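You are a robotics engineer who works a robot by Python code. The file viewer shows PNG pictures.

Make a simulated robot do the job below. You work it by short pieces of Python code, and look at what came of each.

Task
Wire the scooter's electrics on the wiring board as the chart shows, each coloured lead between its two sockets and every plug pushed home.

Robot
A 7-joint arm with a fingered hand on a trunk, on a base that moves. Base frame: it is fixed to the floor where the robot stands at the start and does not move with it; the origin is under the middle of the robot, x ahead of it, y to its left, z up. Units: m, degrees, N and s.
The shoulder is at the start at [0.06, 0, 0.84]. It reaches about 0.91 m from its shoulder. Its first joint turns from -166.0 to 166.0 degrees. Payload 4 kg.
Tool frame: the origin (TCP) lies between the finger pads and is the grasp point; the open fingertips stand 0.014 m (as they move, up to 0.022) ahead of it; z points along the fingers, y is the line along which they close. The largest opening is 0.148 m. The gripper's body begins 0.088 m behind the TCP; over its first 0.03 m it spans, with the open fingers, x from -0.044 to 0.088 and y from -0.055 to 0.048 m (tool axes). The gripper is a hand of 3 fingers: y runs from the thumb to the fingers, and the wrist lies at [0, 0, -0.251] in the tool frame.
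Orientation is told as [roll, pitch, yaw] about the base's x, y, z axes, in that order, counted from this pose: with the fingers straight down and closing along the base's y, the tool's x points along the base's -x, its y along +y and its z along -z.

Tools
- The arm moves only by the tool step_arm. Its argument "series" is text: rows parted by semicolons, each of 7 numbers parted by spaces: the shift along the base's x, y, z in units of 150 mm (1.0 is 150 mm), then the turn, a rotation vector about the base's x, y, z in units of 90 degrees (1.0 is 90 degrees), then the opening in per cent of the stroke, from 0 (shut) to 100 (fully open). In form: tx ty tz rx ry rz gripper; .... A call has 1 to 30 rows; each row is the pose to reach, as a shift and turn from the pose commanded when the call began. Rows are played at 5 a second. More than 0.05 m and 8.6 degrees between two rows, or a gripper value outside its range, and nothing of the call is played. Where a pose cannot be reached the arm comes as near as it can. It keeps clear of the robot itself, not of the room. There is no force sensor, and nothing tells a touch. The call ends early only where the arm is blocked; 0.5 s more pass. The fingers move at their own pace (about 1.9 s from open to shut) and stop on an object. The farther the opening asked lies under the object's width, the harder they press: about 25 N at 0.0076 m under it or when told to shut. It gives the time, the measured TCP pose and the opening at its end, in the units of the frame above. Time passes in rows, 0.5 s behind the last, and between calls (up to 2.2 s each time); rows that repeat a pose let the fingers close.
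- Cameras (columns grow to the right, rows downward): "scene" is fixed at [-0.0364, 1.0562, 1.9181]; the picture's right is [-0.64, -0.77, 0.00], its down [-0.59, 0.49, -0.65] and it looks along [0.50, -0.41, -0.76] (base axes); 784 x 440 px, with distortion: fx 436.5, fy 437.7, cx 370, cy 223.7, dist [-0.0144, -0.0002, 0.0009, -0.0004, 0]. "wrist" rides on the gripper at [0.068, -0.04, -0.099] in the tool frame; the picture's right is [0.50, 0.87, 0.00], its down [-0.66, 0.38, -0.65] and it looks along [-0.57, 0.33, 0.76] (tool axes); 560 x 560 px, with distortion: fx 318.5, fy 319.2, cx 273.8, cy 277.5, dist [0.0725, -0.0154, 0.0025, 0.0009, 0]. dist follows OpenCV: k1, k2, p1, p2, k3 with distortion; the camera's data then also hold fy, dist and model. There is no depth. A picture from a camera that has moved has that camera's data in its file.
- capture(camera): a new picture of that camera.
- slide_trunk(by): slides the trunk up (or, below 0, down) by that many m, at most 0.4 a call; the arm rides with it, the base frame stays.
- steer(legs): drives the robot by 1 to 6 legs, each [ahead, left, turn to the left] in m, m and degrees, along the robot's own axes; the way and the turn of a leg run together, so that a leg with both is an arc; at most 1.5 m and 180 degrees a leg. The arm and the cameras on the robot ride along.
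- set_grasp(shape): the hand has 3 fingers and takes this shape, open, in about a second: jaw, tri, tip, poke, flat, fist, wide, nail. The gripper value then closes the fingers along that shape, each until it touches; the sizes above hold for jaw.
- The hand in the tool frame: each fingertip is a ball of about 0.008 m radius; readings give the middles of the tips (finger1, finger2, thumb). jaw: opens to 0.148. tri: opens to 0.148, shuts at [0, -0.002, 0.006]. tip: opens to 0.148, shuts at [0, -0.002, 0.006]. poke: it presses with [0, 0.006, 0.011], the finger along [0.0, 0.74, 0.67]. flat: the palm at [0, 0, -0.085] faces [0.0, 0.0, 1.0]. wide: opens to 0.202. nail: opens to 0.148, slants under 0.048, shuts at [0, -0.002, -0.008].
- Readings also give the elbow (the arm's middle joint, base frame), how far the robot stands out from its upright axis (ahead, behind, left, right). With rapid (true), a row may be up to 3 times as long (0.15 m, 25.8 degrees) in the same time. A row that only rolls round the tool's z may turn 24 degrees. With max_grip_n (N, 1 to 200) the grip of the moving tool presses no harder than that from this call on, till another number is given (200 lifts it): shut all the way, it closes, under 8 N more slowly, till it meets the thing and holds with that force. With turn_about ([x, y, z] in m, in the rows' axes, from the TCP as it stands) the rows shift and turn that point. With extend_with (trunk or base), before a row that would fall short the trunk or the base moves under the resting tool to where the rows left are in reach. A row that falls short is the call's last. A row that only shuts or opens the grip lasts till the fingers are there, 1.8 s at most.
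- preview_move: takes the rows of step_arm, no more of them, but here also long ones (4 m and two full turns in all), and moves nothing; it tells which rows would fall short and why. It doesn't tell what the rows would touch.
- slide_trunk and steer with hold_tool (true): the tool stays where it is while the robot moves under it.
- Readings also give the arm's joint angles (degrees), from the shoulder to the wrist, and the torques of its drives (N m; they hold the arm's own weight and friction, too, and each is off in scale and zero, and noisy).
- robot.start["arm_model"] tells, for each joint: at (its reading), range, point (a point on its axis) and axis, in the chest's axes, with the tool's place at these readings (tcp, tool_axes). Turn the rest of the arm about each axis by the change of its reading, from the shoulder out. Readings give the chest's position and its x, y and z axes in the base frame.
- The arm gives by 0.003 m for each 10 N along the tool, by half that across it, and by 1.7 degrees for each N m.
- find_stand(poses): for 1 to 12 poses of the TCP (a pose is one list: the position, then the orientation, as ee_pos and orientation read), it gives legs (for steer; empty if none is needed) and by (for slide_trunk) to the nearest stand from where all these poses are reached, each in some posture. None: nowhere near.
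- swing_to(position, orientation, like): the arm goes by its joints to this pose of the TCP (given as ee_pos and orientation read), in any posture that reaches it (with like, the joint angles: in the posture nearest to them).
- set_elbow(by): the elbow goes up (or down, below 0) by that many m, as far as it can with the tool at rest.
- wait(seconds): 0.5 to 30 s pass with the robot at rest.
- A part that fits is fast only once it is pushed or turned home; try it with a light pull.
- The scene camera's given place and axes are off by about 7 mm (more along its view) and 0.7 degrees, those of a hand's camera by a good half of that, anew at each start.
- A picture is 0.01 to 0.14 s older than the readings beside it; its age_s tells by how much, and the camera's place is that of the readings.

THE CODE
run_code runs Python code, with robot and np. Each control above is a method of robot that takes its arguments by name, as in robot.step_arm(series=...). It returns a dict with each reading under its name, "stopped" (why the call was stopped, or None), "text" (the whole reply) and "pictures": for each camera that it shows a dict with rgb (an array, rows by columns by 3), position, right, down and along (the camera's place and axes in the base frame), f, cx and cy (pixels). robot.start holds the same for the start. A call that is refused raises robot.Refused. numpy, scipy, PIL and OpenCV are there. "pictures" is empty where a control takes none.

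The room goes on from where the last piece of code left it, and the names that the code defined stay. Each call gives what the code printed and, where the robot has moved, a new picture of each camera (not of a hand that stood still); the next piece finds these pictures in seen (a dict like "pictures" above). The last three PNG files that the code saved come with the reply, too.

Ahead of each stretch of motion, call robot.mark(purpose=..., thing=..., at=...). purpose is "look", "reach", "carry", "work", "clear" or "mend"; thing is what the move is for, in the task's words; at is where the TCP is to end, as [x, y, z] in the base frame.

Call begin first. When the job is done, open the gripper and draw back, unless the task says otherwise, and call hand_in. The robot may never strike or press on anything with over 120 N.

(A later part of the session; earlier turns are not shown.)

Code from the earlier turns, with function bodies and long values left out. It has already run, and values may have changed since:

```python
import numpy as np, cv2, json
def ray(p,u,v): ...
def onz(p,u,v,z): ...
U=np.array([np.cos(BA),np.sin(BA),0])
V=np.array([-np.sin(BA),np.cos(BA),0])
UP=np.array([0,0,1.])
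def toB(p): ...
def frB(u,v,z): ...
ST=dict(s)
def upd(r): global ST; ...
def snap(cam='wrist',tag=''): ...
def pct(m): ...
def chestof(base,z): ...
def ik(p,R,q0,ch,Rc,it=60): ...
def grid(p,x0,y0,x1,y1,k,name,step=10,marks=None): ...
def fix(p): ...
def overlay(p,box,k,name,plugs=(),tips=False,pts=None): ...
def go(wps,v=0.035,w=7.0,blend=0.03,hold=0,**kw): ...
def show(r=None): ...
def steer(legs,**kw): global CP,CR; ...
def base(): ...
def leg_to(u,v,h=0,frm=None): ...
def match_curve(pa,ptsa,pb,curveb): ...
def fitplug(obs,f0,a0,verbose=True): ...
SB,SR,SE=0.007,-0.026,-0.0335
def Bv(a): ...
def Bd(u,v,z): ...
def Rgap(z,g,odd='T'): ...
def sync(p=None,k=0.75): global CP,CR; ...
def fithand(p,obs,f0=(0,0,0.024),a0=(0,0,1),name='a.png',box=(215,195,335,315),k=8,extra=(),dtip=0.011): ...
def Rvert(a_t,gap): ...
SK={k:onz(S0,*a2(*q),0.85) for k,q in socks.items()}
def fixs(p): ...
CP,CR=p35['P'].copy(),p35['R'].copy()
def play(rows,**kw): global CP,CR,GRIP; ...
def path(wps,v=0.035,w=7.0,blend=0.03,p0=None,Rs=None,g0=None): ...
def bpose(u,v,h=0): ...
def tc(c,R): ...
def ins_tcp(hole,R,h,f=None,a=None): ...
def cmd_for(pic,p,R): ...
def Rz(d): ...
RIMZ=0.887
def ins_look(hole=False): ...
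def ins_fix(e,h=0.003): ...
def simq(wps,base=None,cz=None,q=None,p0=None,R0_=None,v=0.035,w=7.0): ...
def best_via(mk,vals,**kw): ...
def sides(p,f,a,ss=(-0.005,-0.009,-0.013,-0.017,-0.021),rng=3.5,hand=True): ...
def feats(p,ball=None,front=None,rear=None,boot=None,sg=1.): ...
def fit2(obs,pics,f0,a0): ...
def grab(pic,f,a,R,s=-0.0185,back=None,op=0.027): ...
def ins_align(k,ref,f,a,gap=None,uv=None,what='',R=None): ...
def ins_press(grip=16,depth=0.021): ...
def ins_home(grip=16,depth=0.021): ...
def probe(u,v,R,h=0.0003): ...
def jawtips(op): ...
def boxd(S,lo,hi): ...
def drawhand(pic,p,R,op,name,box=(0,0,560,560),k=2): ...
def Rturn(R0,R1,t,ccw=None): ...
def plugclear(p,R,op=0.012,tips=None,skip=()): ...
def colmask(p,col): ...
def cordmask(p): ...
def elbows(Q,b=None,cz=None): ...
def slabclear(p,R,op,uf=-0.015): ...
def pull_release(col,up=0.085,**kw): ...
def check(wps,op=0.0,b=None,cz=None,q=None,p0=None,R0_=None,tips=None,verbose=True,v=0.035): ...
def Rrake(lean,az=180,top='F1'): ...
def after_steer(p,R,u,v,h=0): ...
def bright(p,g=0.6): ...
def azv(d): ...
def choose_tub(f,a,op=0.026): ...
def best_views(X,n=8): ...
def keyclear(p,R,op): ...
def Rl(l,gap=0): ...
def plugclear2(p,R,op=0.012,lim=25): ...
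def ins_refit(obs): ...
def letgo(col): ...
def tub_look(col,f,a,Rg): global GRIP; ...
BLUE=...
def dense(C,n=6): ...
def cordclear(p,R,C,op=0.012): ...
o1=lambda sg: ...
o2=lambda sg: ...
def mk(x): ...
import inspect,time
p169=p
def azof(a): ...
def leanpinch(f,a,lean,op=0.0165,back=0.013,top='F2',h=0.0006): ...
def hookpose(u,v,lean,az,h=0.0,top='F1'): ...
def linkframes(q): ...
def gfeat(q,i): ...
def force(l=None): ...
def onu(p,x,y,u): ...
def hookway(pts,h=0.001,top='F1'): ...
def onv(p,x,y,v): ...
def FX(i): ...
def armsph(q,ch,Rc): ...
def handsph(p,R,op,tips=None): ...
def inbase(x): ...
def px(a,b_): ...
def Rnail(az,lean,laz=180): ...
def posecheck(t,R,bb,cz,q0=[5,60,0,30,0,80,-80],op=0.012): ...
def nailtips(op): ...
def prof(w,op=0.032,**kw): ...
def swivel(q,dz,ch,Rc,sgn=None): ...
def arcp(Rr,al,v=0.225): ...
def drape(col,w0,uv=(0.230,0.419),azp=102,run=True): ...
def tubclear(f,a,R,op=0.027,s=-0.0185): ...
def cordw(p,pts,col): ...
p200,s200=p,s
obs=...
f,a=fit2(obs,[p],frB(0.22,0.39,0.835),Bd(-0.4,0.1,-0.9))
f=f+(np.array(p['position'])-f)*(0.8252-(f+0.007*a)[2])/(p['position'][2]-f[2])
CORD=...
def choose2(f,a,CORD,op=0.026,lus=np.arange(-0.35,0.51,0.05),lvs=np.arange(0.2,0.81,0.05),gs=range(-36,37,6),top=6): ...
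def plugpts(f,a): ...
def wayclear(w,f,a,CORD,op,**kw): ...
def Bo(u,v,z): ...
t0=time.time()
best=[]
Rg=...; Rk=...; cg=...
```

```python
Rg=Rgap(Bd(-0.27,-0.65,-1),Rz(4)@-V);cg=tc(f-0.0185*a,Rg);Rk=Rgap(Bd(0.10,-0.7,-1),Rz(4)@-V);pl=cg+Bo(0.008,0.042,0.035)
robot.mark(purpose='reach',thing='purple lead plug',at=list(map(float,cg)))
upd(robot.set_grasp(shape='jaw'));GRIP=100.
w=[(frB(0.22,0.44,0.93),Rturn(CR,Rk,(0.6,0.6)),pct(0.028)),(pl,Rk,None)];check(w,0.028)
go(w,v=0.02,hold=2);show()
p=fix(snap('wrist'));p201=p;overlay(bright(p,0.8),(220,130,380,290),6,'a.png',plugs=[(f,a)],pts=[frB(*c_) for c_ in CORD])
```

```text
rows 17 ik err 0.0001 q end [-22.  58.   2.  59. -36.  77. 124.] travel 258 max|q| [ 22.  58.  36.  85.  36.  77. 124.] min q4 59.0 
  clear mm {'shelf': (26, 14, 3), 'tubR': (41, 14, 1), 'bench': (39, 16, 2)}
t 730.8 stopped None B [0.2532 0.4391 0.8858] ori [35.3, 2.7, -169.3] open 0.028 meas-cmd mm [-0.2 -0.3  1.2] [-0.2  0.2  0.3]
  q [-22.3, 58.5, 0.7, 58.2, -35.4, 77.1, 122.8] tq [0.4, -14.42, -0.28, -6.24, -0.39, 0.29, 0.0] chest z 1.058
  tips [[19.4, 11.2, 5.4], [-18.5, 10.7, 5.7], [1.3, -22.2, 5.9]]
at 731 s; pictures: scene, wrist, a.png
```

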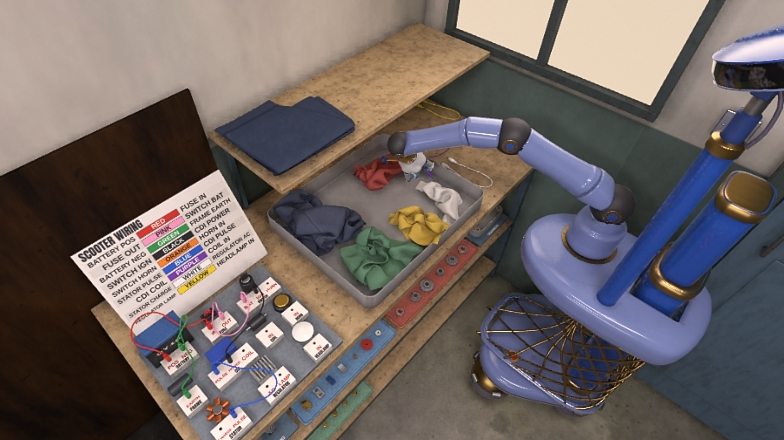

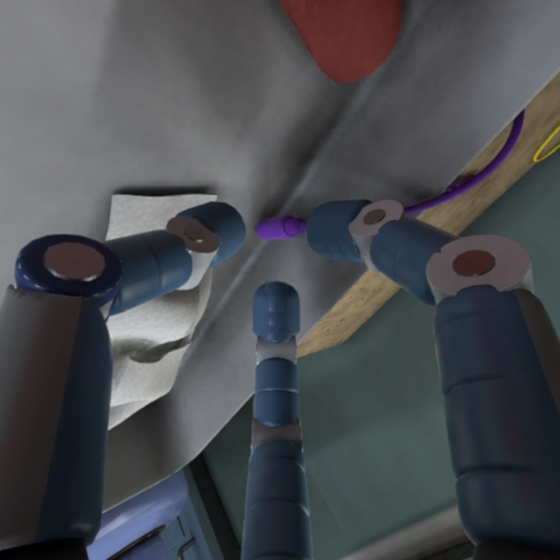

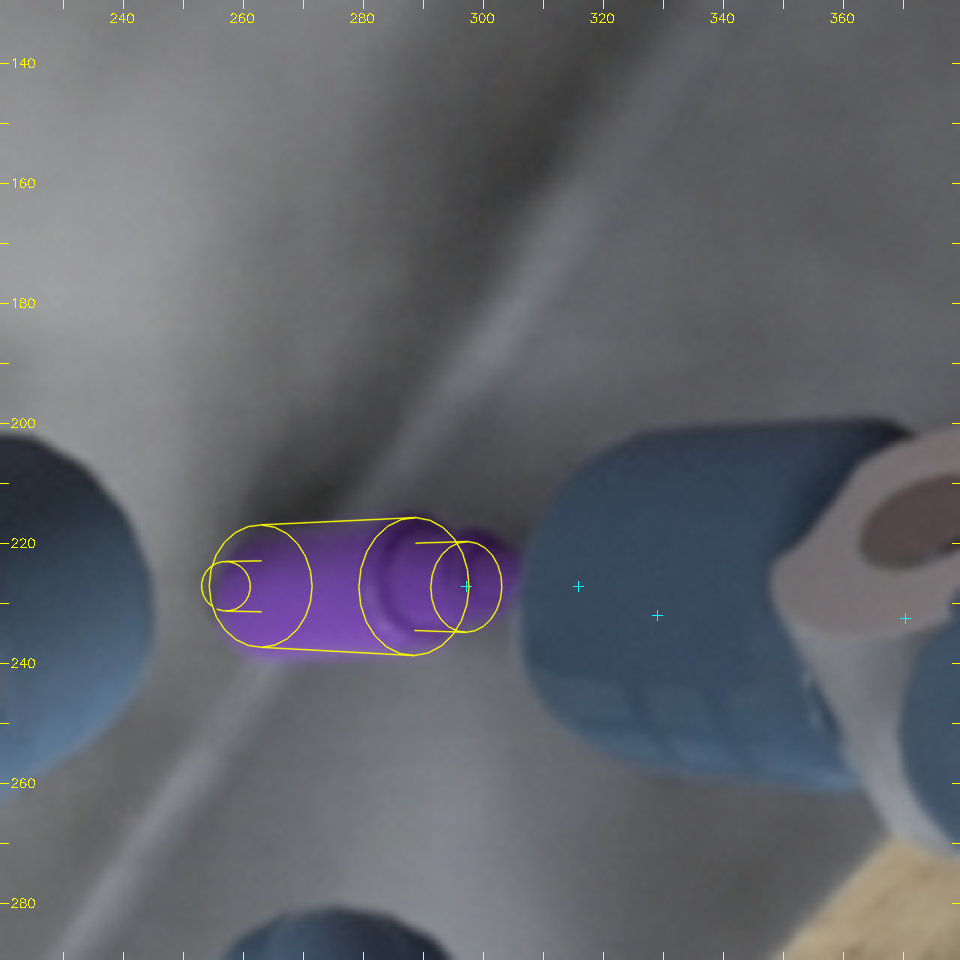

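```python
obs2=obs+feats(p,front=(264.5,229),rear=(289.3,226.7),boot=(298.7,225.5))
f,a=fitplug(obs2,f,a);print(toB(f),Bv(a),toB(f+0.007*a))
overlay(bright(p,0.8),(235,195,325,260),8,'a.png',plugs=[(f,a)])
cc=match_curve(p,[(404,213),(425,207),(450,194),(480,177),(505,152)],p200,[(283,238),(295,248),(301,270),(305,290),(312,320),(320,347)])
for c_,e_ in cc: print(c_.round(3),round(e_*1e3,1))
CORD=np.array([toB(f-a*0.0335),toB(f-a*0.046)]+[c_ for c_,e_ in cc[:4]])
for g in (0,4,8,12):
  for lv in (0.6,0.68):
    Rg=Rgap(Bd(-0.27,-lv,-1),Rz(g)@-V);cg=tc(f-0.0185*a,Rg)
    print(g,lv,wayclear([(cg+Bo(0.011,0.016,0.014),Rturn(CR,Rg,0.8),None),(cg,Rg,None)],f,a,CORD,0.028),round(np.degrees(np.arccos(a@Rg[:,2])),1))
```

```text
res [-0.3  0.2 -1.2 -0.1  0.6  1.2  0.8  0.8  0.   0.7  0.4  0.6  0.2  0.5 -0.8 -0.8  0.  -0.1 -0.7  0.6] sd mm [0.5 0.5 0.6] deg [1.  1.2]
[0.2327 0.3891 0.8307] [-0.6237 -0.2422 -0.7432] [0.2284 0.3874 0.8255]
[0.289 0.384 0.888] 0.1
[0.296 0.379 0.891] 0.0
[0.305 0.373 0.893] 0.1
[0.316 0.366 0.895] 0.1
[0.329 0.358 0.892] 0.1
0 0.6 [ 2.1 -3.   4.4] 28.0
0 0.68 [ 2.4 -2.7  4.3] 29.7
4 0.6 [ 0.9 -0.9  4.7] 28.0
4 0.68 [ 1.2 -0.4  4.6] 29.7
8 0.6 [-0.3  1.1  4.4] 28.0
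8 0.68 [0.  1.8 4.7] 29.7
12 0.6 [-1.3  3.   4.2] 28.0
12 0.68 [-1.   3.5  4.6] 29.7
at 731 s; pictures: a.png
```

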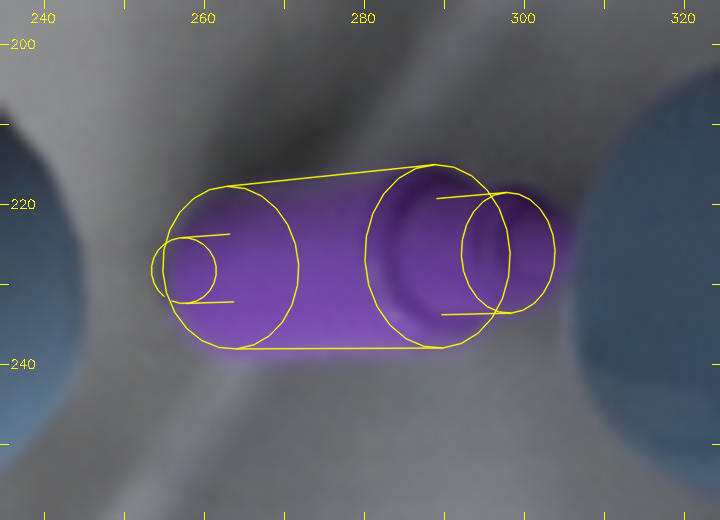

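```python
Rg=Rgap(Bd(-0.28,-0.68,-1),Rz(8)@-V);c=f-0.0185*a;cg=tc(c,Rg)+0.001*V
sync(p);pc,Rc_=cmd_for(p,cg,Rg)
w=[(pc+Bo(0.012,0.016,0.014),Rturn(CR,Rc_,0.85),None),(pc,Rc_,None)];Q,e,m=check(w,0.028,v=0.012)
assert m['shelf'][0]>0.012
go(w,v=0.012,w=4.5,blend=0.005,hold=1);show();print(*force())
p=fix(snap('wrist'));p202=p;e=p['R'].T@(c-p['P'])-[0,0,0.006];print('centre error (tool mm)',(e*1e3).round(1))
overlay(bright(p,0.8),(215,195,335,315),7,'a.png',plugs=[(f,a)],tips=True)
```

```text
rows 7 ik err 0.0002 q end [-15.  76.   5.  29. -31.  99.  97.] travel 121 max|q| [ 22.  77.   5.  58.  35. 100. 123.] min q4 26.0 
  clear mm {'shelf': (19, 1, 3), 'tubR': (0, 6, 1), 'bench': (5, 6, 2)}
t 733.0 stopped None B [0.2442 0.3996 0.8496] ori [30.8, -20.1, -165.9] open 0.0276 meas-cmd mm [-1.6  1.3  0.7] [-0.  -0.3 -0.2]
  q [-15.3, 76.8, 5.2, 28.0, -32.2, 99.9, 96.7] tq [0.22, -15.15, -0.19, -6.77, -0.3, 0.7, 0.02] chest z 1.0561
  tips [[19.6, 11.2, 6.3], [-18.5, 10.7, 5.7], [1.3, -22.2, 5.9]]
[ 0.3 -0.  -0.5] [-0.17  0.13 -0.04 -0.29 -0.03  0.16  0.03]
centre error (tool mm) [1.3 1.8 1.8]
at 733 s; pictures: scene, wrist, a.png
```

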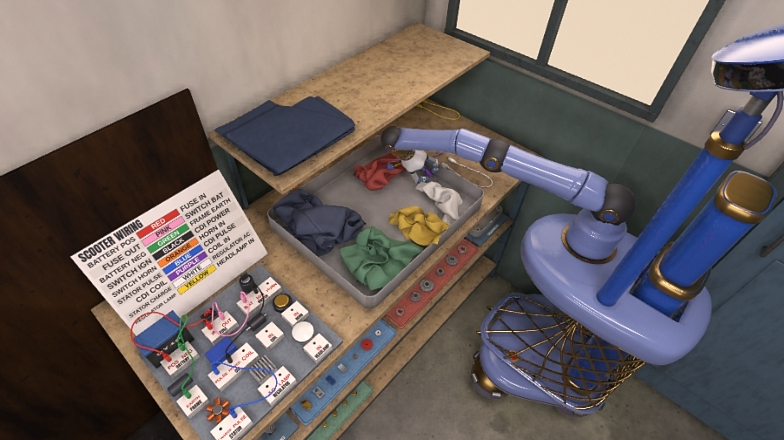

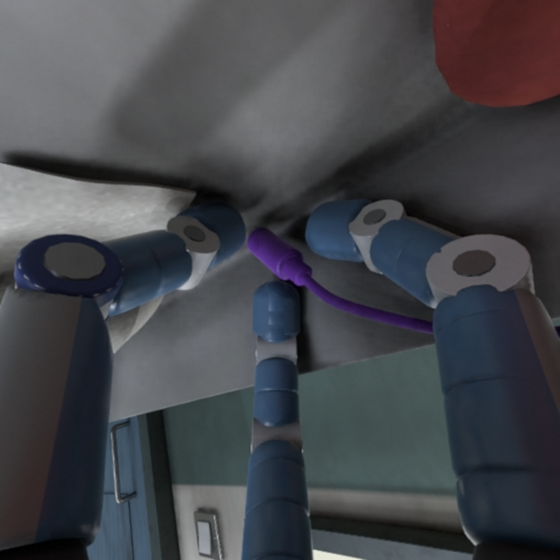

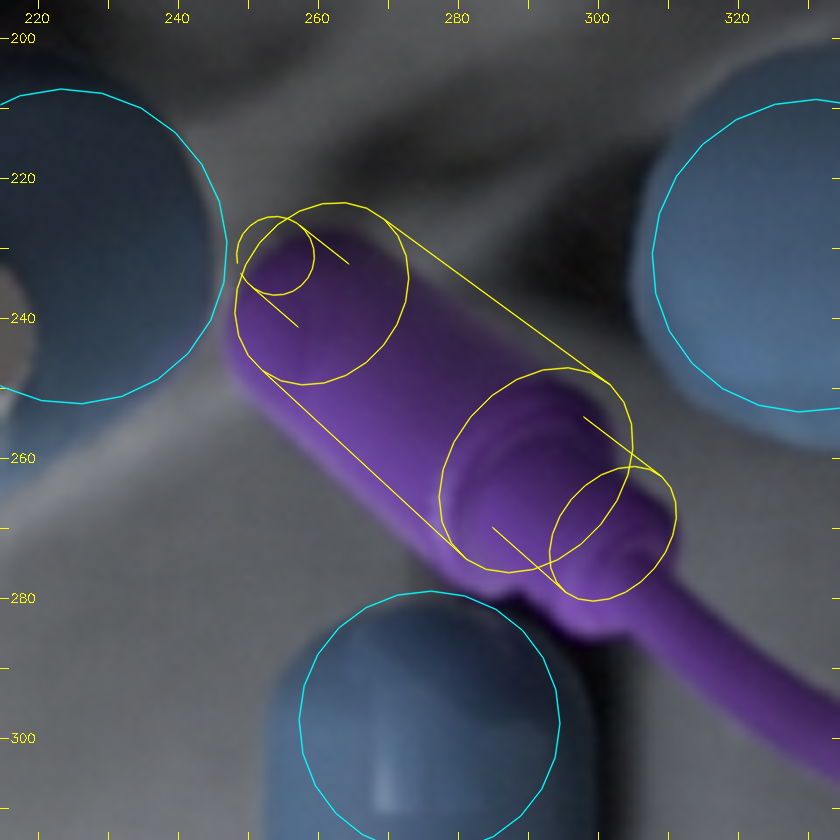

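```python
obs3=feats(p200,ball=(242,200),front=(249.5,206),rear=(271.5,226.5),boot=(278.7,233.5),sg=1.5)+feats(p201,front=(264.5,229),rear=(289.3,226.7),boot=(298.7,225.5),sg=1.5)+feats(p,front=(258.7,240),rear=(288.3,265),boot=(301.5,275.5),sg=0.6)
f,a=fitplug(obs3,f,a);c=f-0.0185*a;e=p['R'].T@(c-p['P'])-[0,0,0.006];print('centre error (tool mm)',(e*1e3).round(1),Bv(p['R']@e))
d=p['R']@(e*np.array([0.8,0.8,0.6]))
play([(CP+d,CR,pct(0.009))]*2,max_grip_n=7);show();print(*force())
p=fix(snap('wrist'));p203=p;overlay(bright(p,0.7),(215,195,335,315),7,'a.png',plugs=[(f,a)],tips=True)
```

```text
res [ 0.1 -0.3 -0.5 -0.4  0.9  0.7  1.   0.5 -0.9  0.5 -0.2  1.3 -0.5  1.8 -0.2 -0.4  2.2  0.9 -1.5 -1.3] sd mm [0.3 0.5 0.3] deg [0.8 0.7]
centre error (tool mm) [0.5 1.4 0.2] [ 0.0008 -0.0012  0.0004]
t 733.8 stopped None B [0.2455 0.3976 0.8499] ori [30.8, -20.1, -165.9] open 0.0128 meas-cmd mm [-0.8  0.3  0.7] [-0.  -0.3 -0.2]
  q [-15.3, 77.2, 5.2, 27.3, -32.2, 100.1, 96.5] tq [0.33, -15.75, -0.04, -6.51, -0.27, 0.62, -0.02] chest z 1.0561
  tips [[12.7, 6.3, 6.0], [-11.8, 7.6, 6.1], [-0.4, -14.2, 6.1]]
[ 0.2 -0.2 -0.6] [-0.06 -0.46  0.12 -0.03 -0.    0.09 -0.01]
at 734 s; pictures: scene, wrist, a.png
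```

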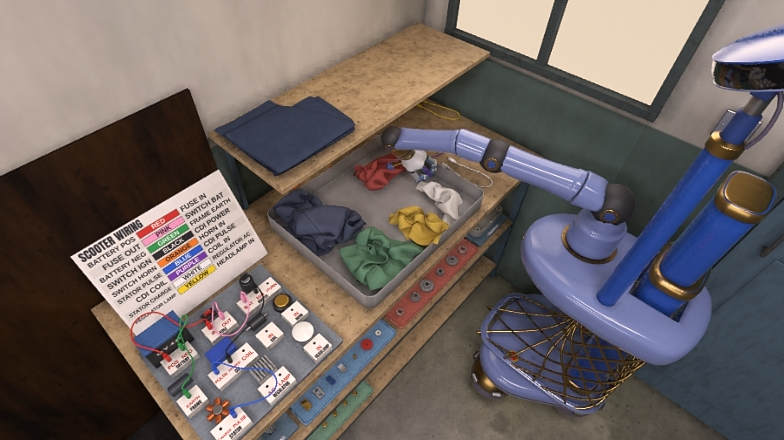

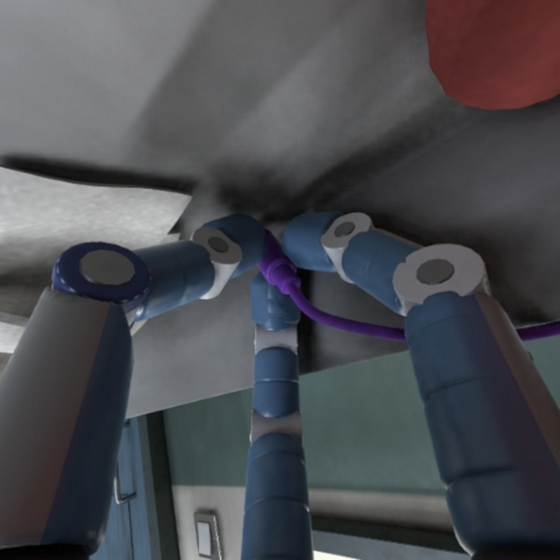

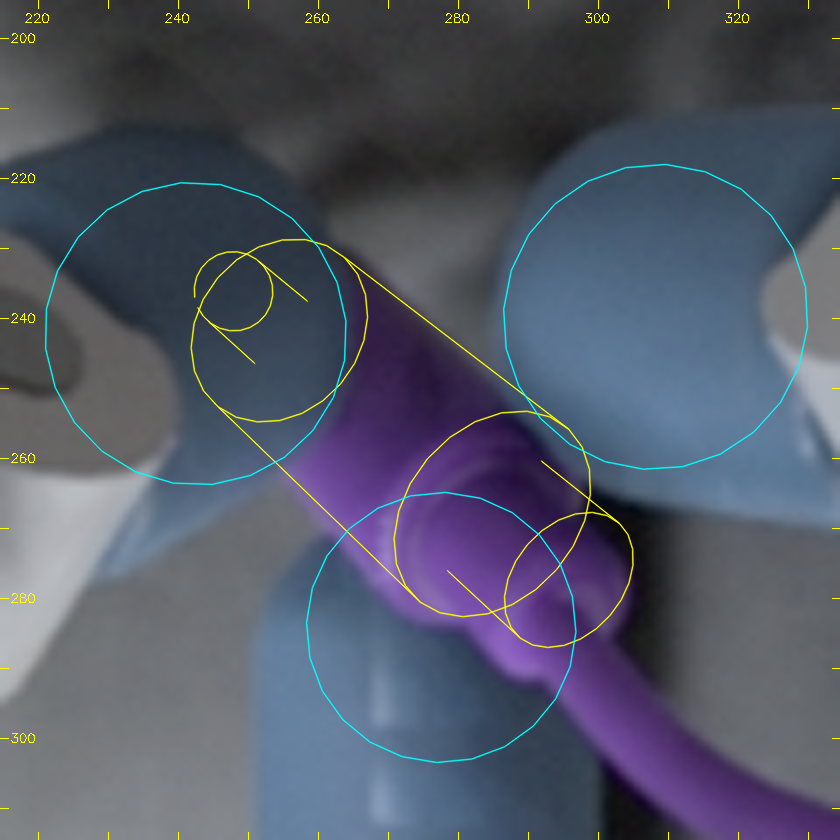

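```python
sync(p)
Rt=Rgap(Bd(.2,-.3,-1),-V)
w=[(frB(0.243,0.408,0.872),Rgap(Bd(-0.05,-0.65,-1),Rz(6)@-V),None),(frB(0.232,0.405,0.915),Rgap(Bd(0.2,-0.5,-1),Rz(3)@-V),None),(frB(0.19,0.31,1.01),Rt,None),(frB(0.165,0.21,1.14),Rt,None),(frB(0.12,0.18,1.255),Rt,None),(frB(-0.01,0.25,1.27),Rt,None)]
Q,e,m=check(w,0.012,v=0.03)
assert m['shelf'][0]>0.012 and e<0.002
robot.mark(purpose='carry',thing='purple lead plug to CDI COIL socket',at=list(map(float,SK['CDI_COIL']+0.06*UP)))
go(w,v=0.03,hold=3);show()
p=fix(snap('wrist'));p204=p;s204=fixs(snap('scene'));grid(bright(p,0.8),215,195,335,315,7,'a.png')
```

```text
rows 26 ik err 0.0001 q end [ 12. -13.   6.  89. -14.  91.  85.] travel 427 max|q| [ 17.  77.   6.  93.  34. 100. 126.] min q4 27.0 
  clear mm {'shelf': (20, 2, 3), 'tubR': (6, 0, 1), 'bench': (13, 0, 2)}
t 740.0 stopped None B [-0.0094  0.2518  1.2682] ori [16.4, 11.3, -173.8] open 0.0109 meas-cmd mm [ 0.4  1.9 -1.8] [-0.   0.  -0.2]
  q [10.4, -12.4, 4.6, 89.1, -14.5, 90.6, 85.1] tq [0.44, -3.17, -0.1, -7.32, -0.12, -0.29, -0.02] chest z 1.0559
  tips [[10.6, 4.8, 5.7], [-10.6, 6.7, 4.8], [0.7, -11.6, 5.1]]
at 740 s; pictures: scene, wrist, a.png
```

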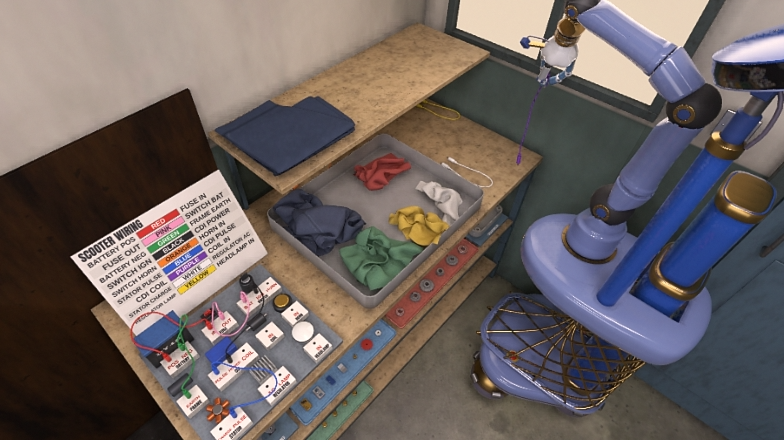

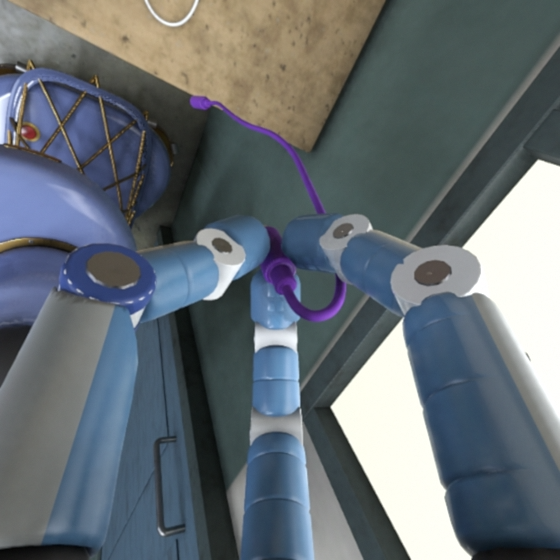

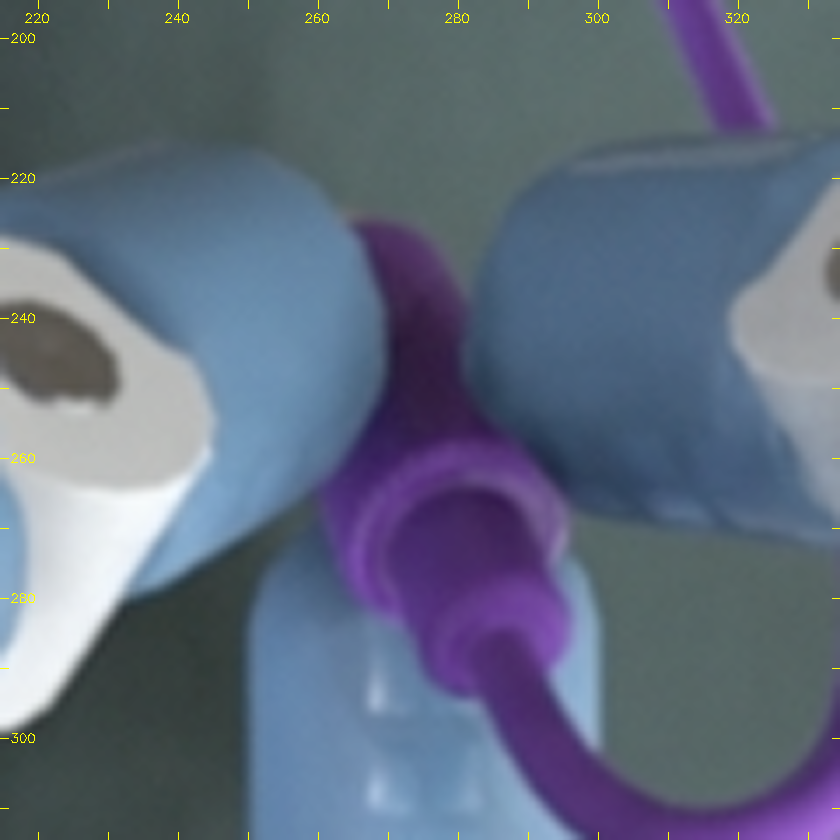

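```python
fh,ah=fithand(p,[(0.,266.5,237.3,1.5),(SR,279.7,270.5,1.0),(SE,285,284.3,1.0),('w',SR,31.5,1)],(0,-0.004,0.023),(-0.1,-0.2,0.97),dtip=0.012,name='c.png')
grid(bright(s204,0.8),180,250,320,420,7,'a.png',step=5)
grid(bright(p169,0.7),0,0,340,200,4,'b.png')
```

```text
res [-0.  -0.4  0.3  0.8 -0.2 -0.7  1.1  0.3 -0.3 -0.  -0.1] sd mm [0.7 0.6 0.8] deg [1.6 1.3]
f [-3.6 -2.5 23.2] a [-0.152 -0.153  0.976] theta 12.5 tips along [-20.3 -18.3 -16.9] dist [12.1 11.7 11.9]
at 740 s; pictures: c.png, a.png, b.png
```

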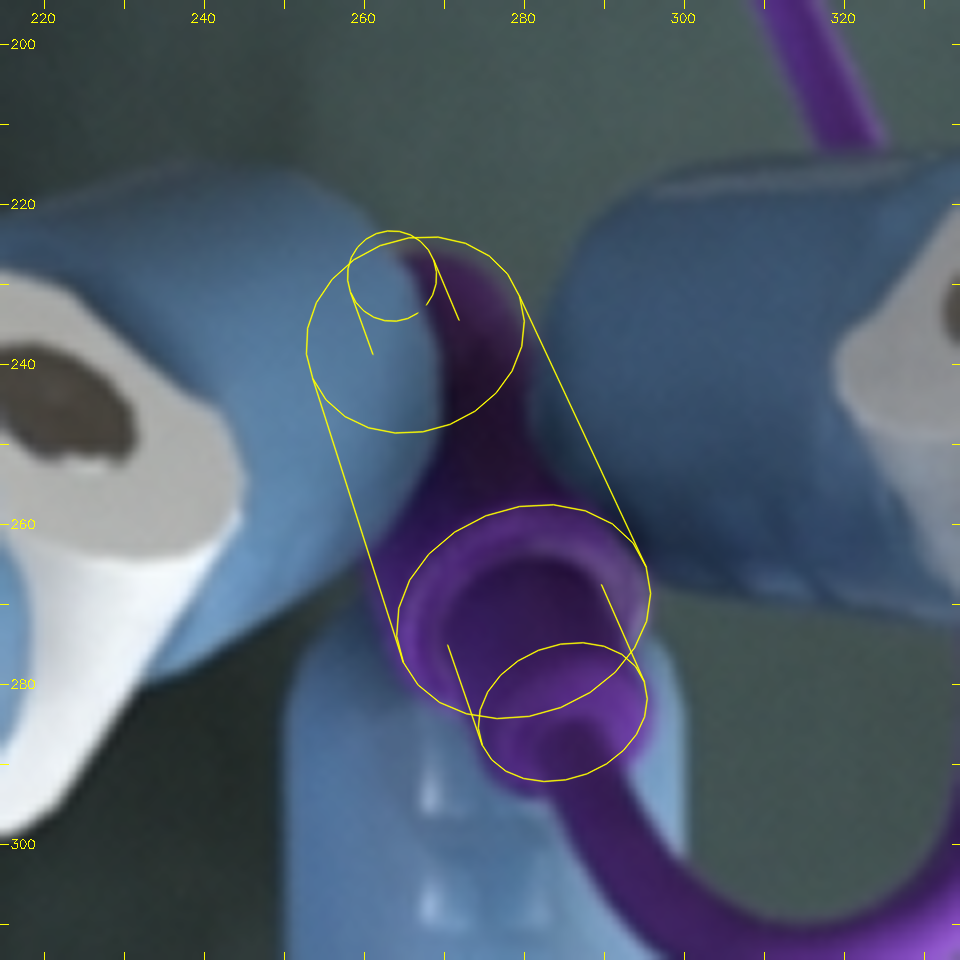

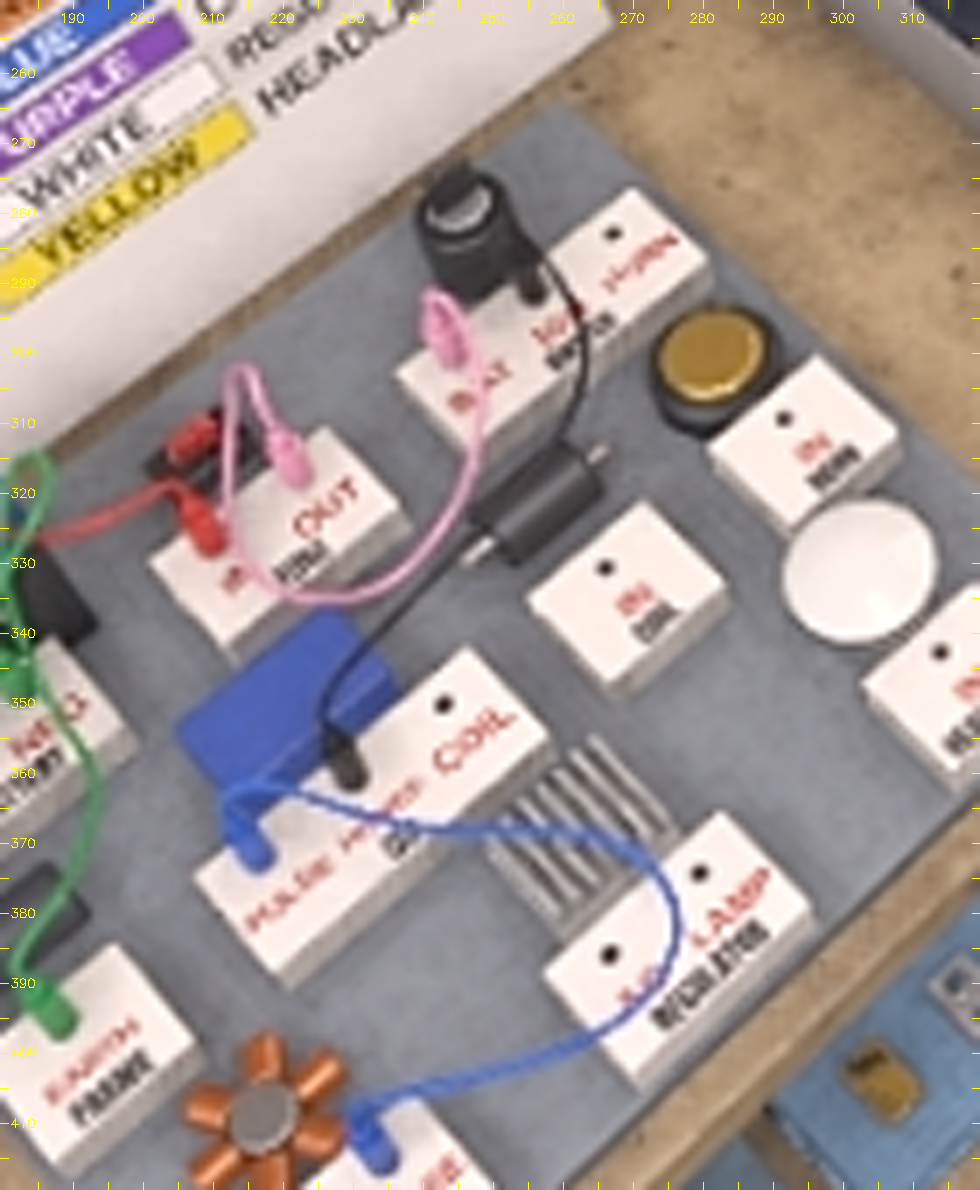

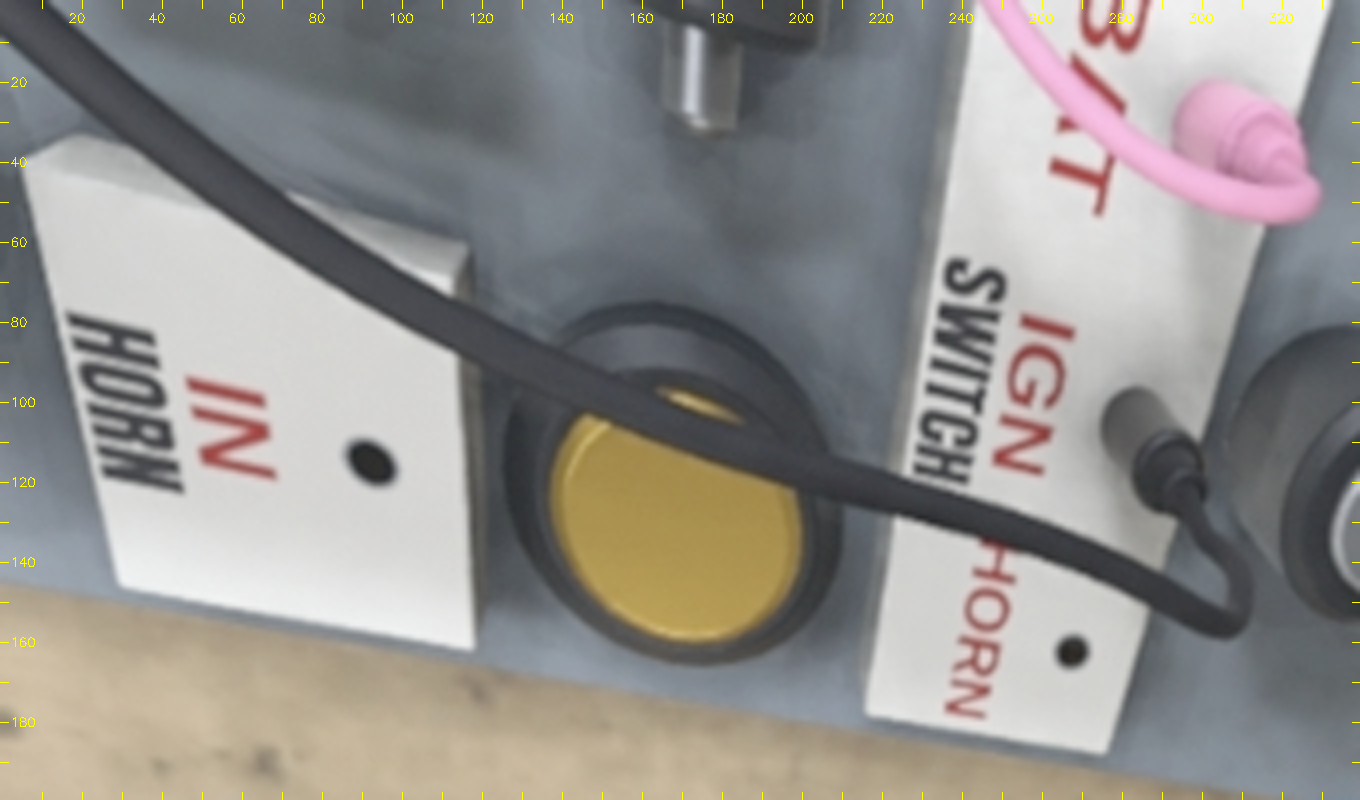

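```python
sc_curve=[(254.5,284),(257,285.5),(259.5,289),(261.7,294),(263,301),(262,308),(259,313.5),(252,321),(243,330),(235,338),(228.5,346),(226,351.5),(227,356)]
cc=match_curve(p169,[(308,148),(280,147),(240,128),(200,115),(160,102),(120,85),(80,60),(40,30),(10,6)],s204,sc_curve)
for c_,e_ in cc: print(c_.round(3),round(e_*1e3,1))
for q,w_ in cordw(p169,[(280,147),(240,128),(120,85),(80,60),(40,30),(22,15)],lambda im:255-im.sum(2)/3):
    o,d=ray(p169,*q);d=d/np.linalg.norm(d);print(q.round(0),w_,toB(o+d*0.0033*318.5/w_/(d@np.array(p169['along']))).round(3))
print(BLUE)
```

```text
[0.303 1.111 0.859] 5.4
[0.262 1.127 0.921] 4.5
[0.235 1.136 0.945] 0.5
[0.216 1.141 0.962] 0.1
[0.202 1.145 0.972] 0.1
[0.191 1.149 0.978] 0.0
[0.182 1.152 0.978] 0.1
[0.174 1.157 0.978] 0.1
[0.169 1.16  0.979] 0.1
[282. 143.] 9.0 [0.244 1.144 0.979]
[240. 128.] 10.0 [0.227 1.147 0.984]
[120.  85.] 12.75 [0.194 1.154 0.995]
[79. 61.] 12.5 [0.184 1.154 0.987]
[39. 32.] 13.75 [0.177 1.159 0.991]
[20. 17.] 13.75 [0.173 1.16  0.988]
[[0.16   1.34   0.893 ]
 [0.155  1.333  0.908 ]
 [0.14   1.315  0.912 ]
 [0.122  1.291  0.905 ]
 [0.108  1.282  0.909 ]
 [0.09   1.26   0.909 ]
 [0.074  1.252  0.925 ]
 [0.061  1.251  0.94  ]
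 [0.045  1.248  0.947 ]
 [0.033  1.25   0.95  ]
 [0.012  1.28   0.953 ]
 [0.008  1.316  0.953 ]
 [0.015  1.335  0.947 ]
 [0.033  1.36   0.92  ]
 [0.0416 1.369  0.893 ]]
at 740 s; pictures: none, as the robot has not moved
```

```python
BLACK=np.array([[0.2776,1.131,0.893],[0.276,1.126,0.915],[0.258,1.129,0.932],[0.235,1.136,0.948],[0.202,1.145,0.973],[0.172,1.158,0.98]]+[toB(onz(s204,*q,z)) for q,z in (((248,325),0.975),((240,333),0.96),((233,340),0.94),((227.5,348),0.915))]+[[0.159,1.299,0.893]])
print(BLACK.round(3),np.linalg.norm(np.diff(BLACK,axis=0),axis=1).sum())
k='CDI_COIL';bb=bpose(-0.485,1.19,0);ch,Rc=chestof(bb,1.057)
for g in (-160,-150,-140,-130,-120,-110,-90):
    R=Rvert(ah,g);t=ins_tcp(SK[k],R,-0.0095,fh,ah);q,e,_=ik(t,R,[0,45,0,70,0,60,130],ch,Rc)
    print(g,plugclear2(t,R),plugclear2(t,R,0.026),cordclear(t,R,BLUE),cordclear(t,R,BLACK),q.round(0),round(e,4))
```

```text
[[0.278 1.131 0.893]
 [0.276 1.126 0.915]
 [0.258 1.129 0.932]
 [0.235 1.136 0.948]
 [0.202 1.145 0.973]
 [0.172 1.158 0.98 ]
 [0.141 1.225 0.975]
 [0.146 1.249 0.96 ]
 [0.155 1.269 0.94 ]
 [0.161 1.287 0.915]
 [0.159 1.299 0.893]] 0.34138938529790863
-160 {'CDI_POWER': (14, 15)} {'CDI_POWER': (16, 17)} (-5, 1, [0.125, 1.295, 0.906]) (2, 0, [0.144, 1.241, 0.965]) [-16.  58. -11.  54.  -1.  76. 169.] 0.0001
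-150 {'CDI_POWER': (15, 16)} {'CDI_POWER': (16, 19)} (-5, 1, [0.122, 1.291, 0.905]) (3, 3, [0.147, 1.252, 0.957]) [-16.  56.  -9.  57.  -4.  73. 161.] 0.0
-140 {'CDI_POWER': (10, 11)} {'CDI_POWER': (11, 13)} (-4, 1, [0.113, 1.285, 0.908]) (2, 3, [0.147, 1.252, 0.957]) [-16.  54.  -8.  61.  -6.  69. 153.] 0.0
-130 {'CDI_POWER': (4, 5)} {'CDI_POWER': (5, 6)} (-2, 1, [0.108, 1.282, 0.909]) (1, 3, [0.147, 1.252, 0.957]) [-15.  51.  -6.  65.  -9.  65. 145.] 0.0
-120 {'CDI_PULSE': (26, 22), 'CDI_POWER': (0, -2)} {'CDI_PULSE': (25, 20), 'CDI_POWER': (-2, -1)} (0, 1, [0.102, 1.275, 0.909]) (-1, 2, [0.16, 1.293, 0.904]) [-14.  50.  -4.  69. -11.  62. 136.] 0.0
-110 {'CDI_PULSE': (21, 16), 'CDI_POWER': (-5, -9)} {'CDI_PULSE': (18, 13), 'CDI_POWER': (-8, -8)} (3, 1, [0.096, 1.267, 0.909]) (-7, 2, [0.16, 1.293, 0.904]) [-13.  48.  -2.  72. -13.  58. 128.] 0.0
-90 {'CDI_PULSE': (20, 14), 'CDI_POWER': (-4, -7)} {'CDI_PULSE': (16, 10), 'CDI_POWER': (-8, -7)} (-4, 2, [0.143, 1.318, 0.911]) (-10, 2, [0.16, 1.295, 0.9]) [ -9.  45.   3.  78. -16.  52. 110.] 0.0
at 740 s; pictures: none, as the robot has not moved
```

```python
steer([leg_to(-0.485,1.19)]);print(base());show()
Ri=Rvert(ah,-142);ph=ins_tcp(SK[k],Ri,0.025,fh,ah)
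w=[(frB(-0.075,1.17,1.15),Rturn(CR,Ri,0.6),None),(frB(-0.04,1.175,1.03),Ri,None),(frB(0.02,1.178,0.965),Ri,None)]
Q,e,m=check(w,0.012)
go(w,v=0.03,hold=1);show()
p=fix(snap('wrist'));p205=p;s205=fixs(snap('scene'))
```

```text
[-0.4775  1.1904 -0.3   ]
t 746.4 stopped None B [-0.1042  1.0977  1.2675] ori [16.3, 11.4, -175.1] open 0.0109 meas-cmd mm [ 0.2  1.3 -2.9] [ 0.1 -0.1 -0.1]
  q [10.4, -12.4, 4.6, 89.1, -14.5, 90.6, 85.1] tq [0.27, -3.4, 0.1, -6.93, -0.13, -0.39, 0.0] chest z 1.0563
  tips [[10.6, 4.8, 5.7], [-10.6, 6.7, 4.8], [0.7, -11.6, 5.1]]
rows 13 ik err 0.0001 q end [  7.  22.  16. 102. -20.  61. 159.] travel 188 max|q| [ 10.  22.  17. 108.  20.  91. 159.] min q4 89.0 
  clear mm {}
t 750.1 stopped None B [0.0216 1.1799 0.9634] ori [9.0, 8.7, 135.9] open 0.0101 meas-cmd mm [ 1.3  2.  -1.6] [-0.   0.1  0.1]
  q [5.4, 22.2, 13.9, 101.9, -19.9, 61.3, 158.8] tq [0.18, -9.31, 0.7, -6.42, -0.12, 0.02, 0.03] chest z 1.0563
  tips [[9.6, 5.3, 5.1], [-10.6, 6.7, 4.8], [0.7, -11.6, 5.1]]
at 750 s; pictures: scene, wrist
```

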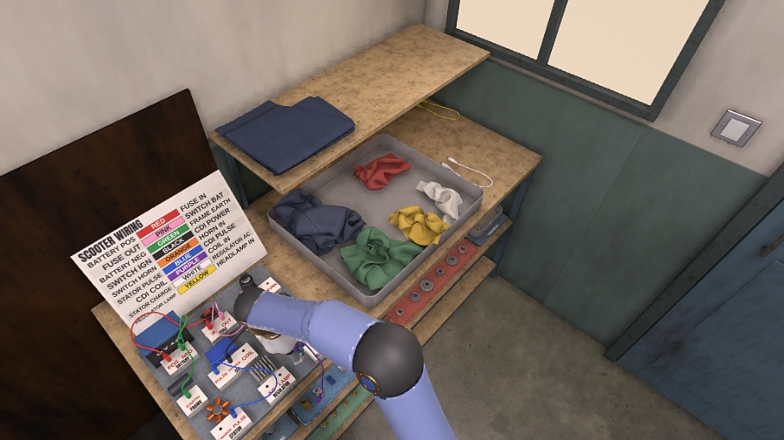

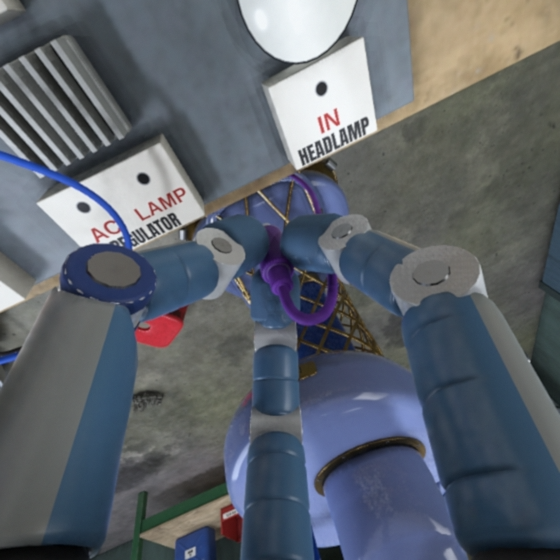

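```python
sync(p)
w=[(frB(0.09,1.188,0.94),None,None),(frB(0.14,1.218,0.927),Ri,None),(ph,Ri,None)]
print([cordclear(t,R,BLUE)[0] for t,R,g in path(w,v=0.015)],[plugclear2(t,R) for t,R,g in path(w,v=0.015)][-4:])
go(w,v=0.02,blend=0.015,hold=2);show()
p=fix(snap('wrist'));p206=p;s206=fixs(snap('scene'))
overlay(bright(p,0.8),(215,165,335,315),7,'a.png',plugs=[(p['P']+p['R']@fh,p['R']@ah)],pts=[SK[k]])
```

```text
[41, 40, 41, 38, 33, 27, 24, 23, 22, 25, 30, 27, 23, 21] [{}, {}, {'CDI_POWER': (28, 22)}, {'CDI_POWER': (25, 19)}]
t 753.7 stopped None B [0.1581 1.2575 0.9148] ori [8.9, 9.0, 135.8] open 0.0115 meas-cmd mm [-0.8 -1.8 -3.1] [-0.2 -0.2  0. ]
  q [-5.4, 50.4, 13.0, 62.2, -22.8, 73.8, 162.5] tq [0.53, -14.09, 1.59, -6.72, -0.1, -0.08, 0.01] chest z 1.0562
  tips [[8.4, 4.8, 5.0], [-10.6, 6.7, 4.8], [0.7, -11.6, 5.1]]
at 754 s; pictures: scene, wrist, a.png
```

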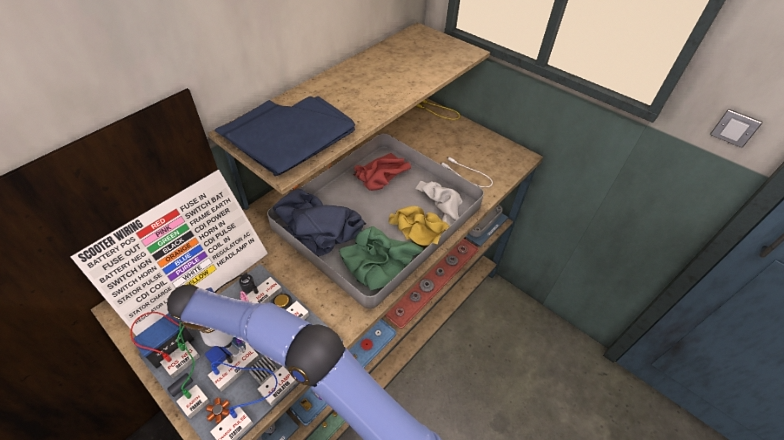

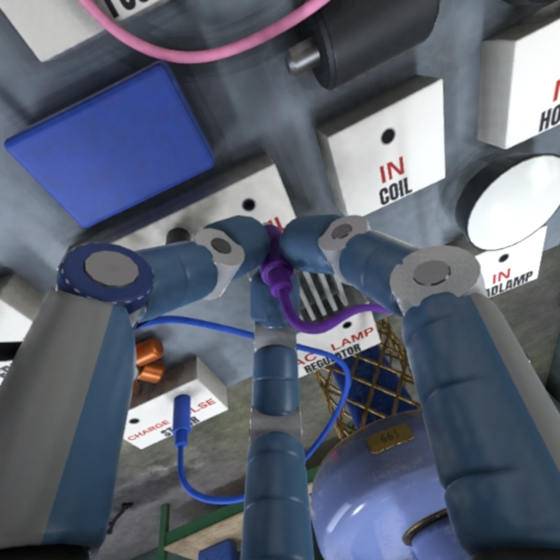

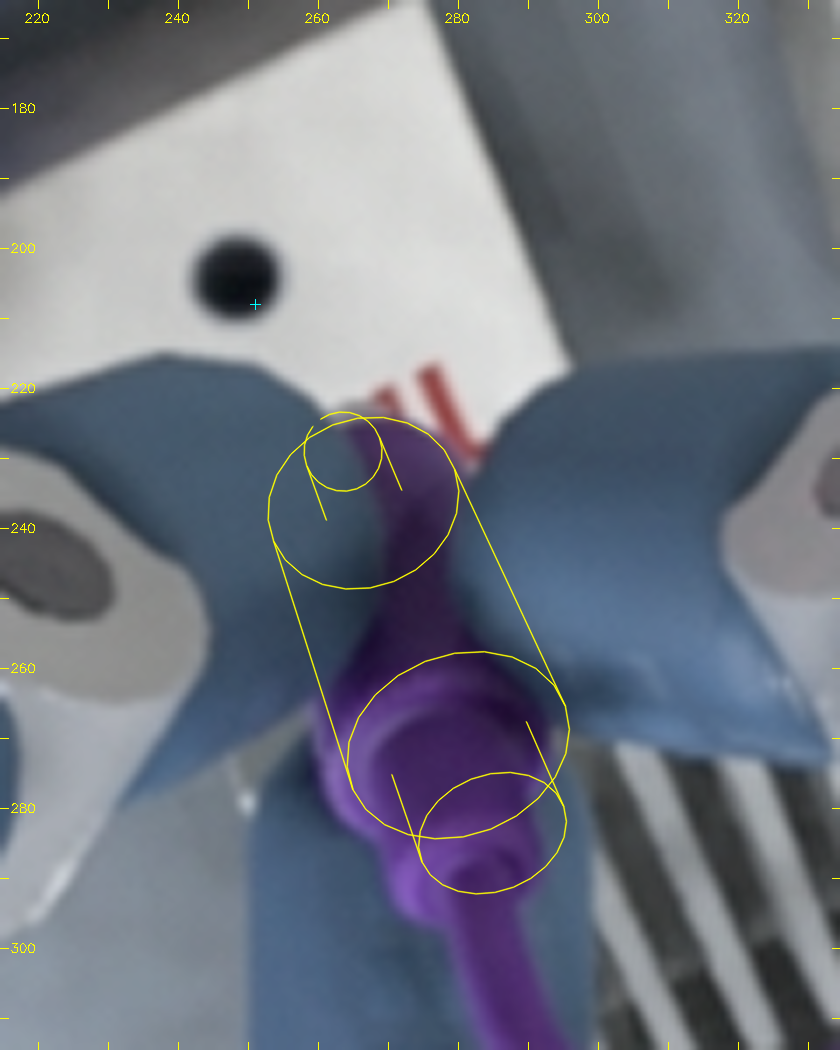

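```python
grid(bright(s206,0.7),165,275,295,395,8,'a.png',step=5)
fh,ah=fithand(p,[(SB,264.7,227.5,1.2),(0.,266.5,236.5,1.5),(SR,275.7,273,1.0),(SE,280,288,1.0),('w',SR,31.5,1)],fh,ah,dtip=0.012,name='c.png')
grid(bright(p,0.6),0,200,220,420,4,'b.png')
```

```text
res [-0.2 -0.   0.  -0.4  0.5  0.9 -0.5 -0.7  1.  -0.1 -0.2  0.2 -0.7] sd mm [0.5 0.4 0.7] deg [1.  0.8]
f [-3.2 -2.7 23.1] a [-0.079 -0.13   0.988] theta 8.8 tips along [-19.8 -18.8 -17. ] dist [11.3 11.2 11.5]
at 754 s; pictures: a.png, c.png, b.png
```

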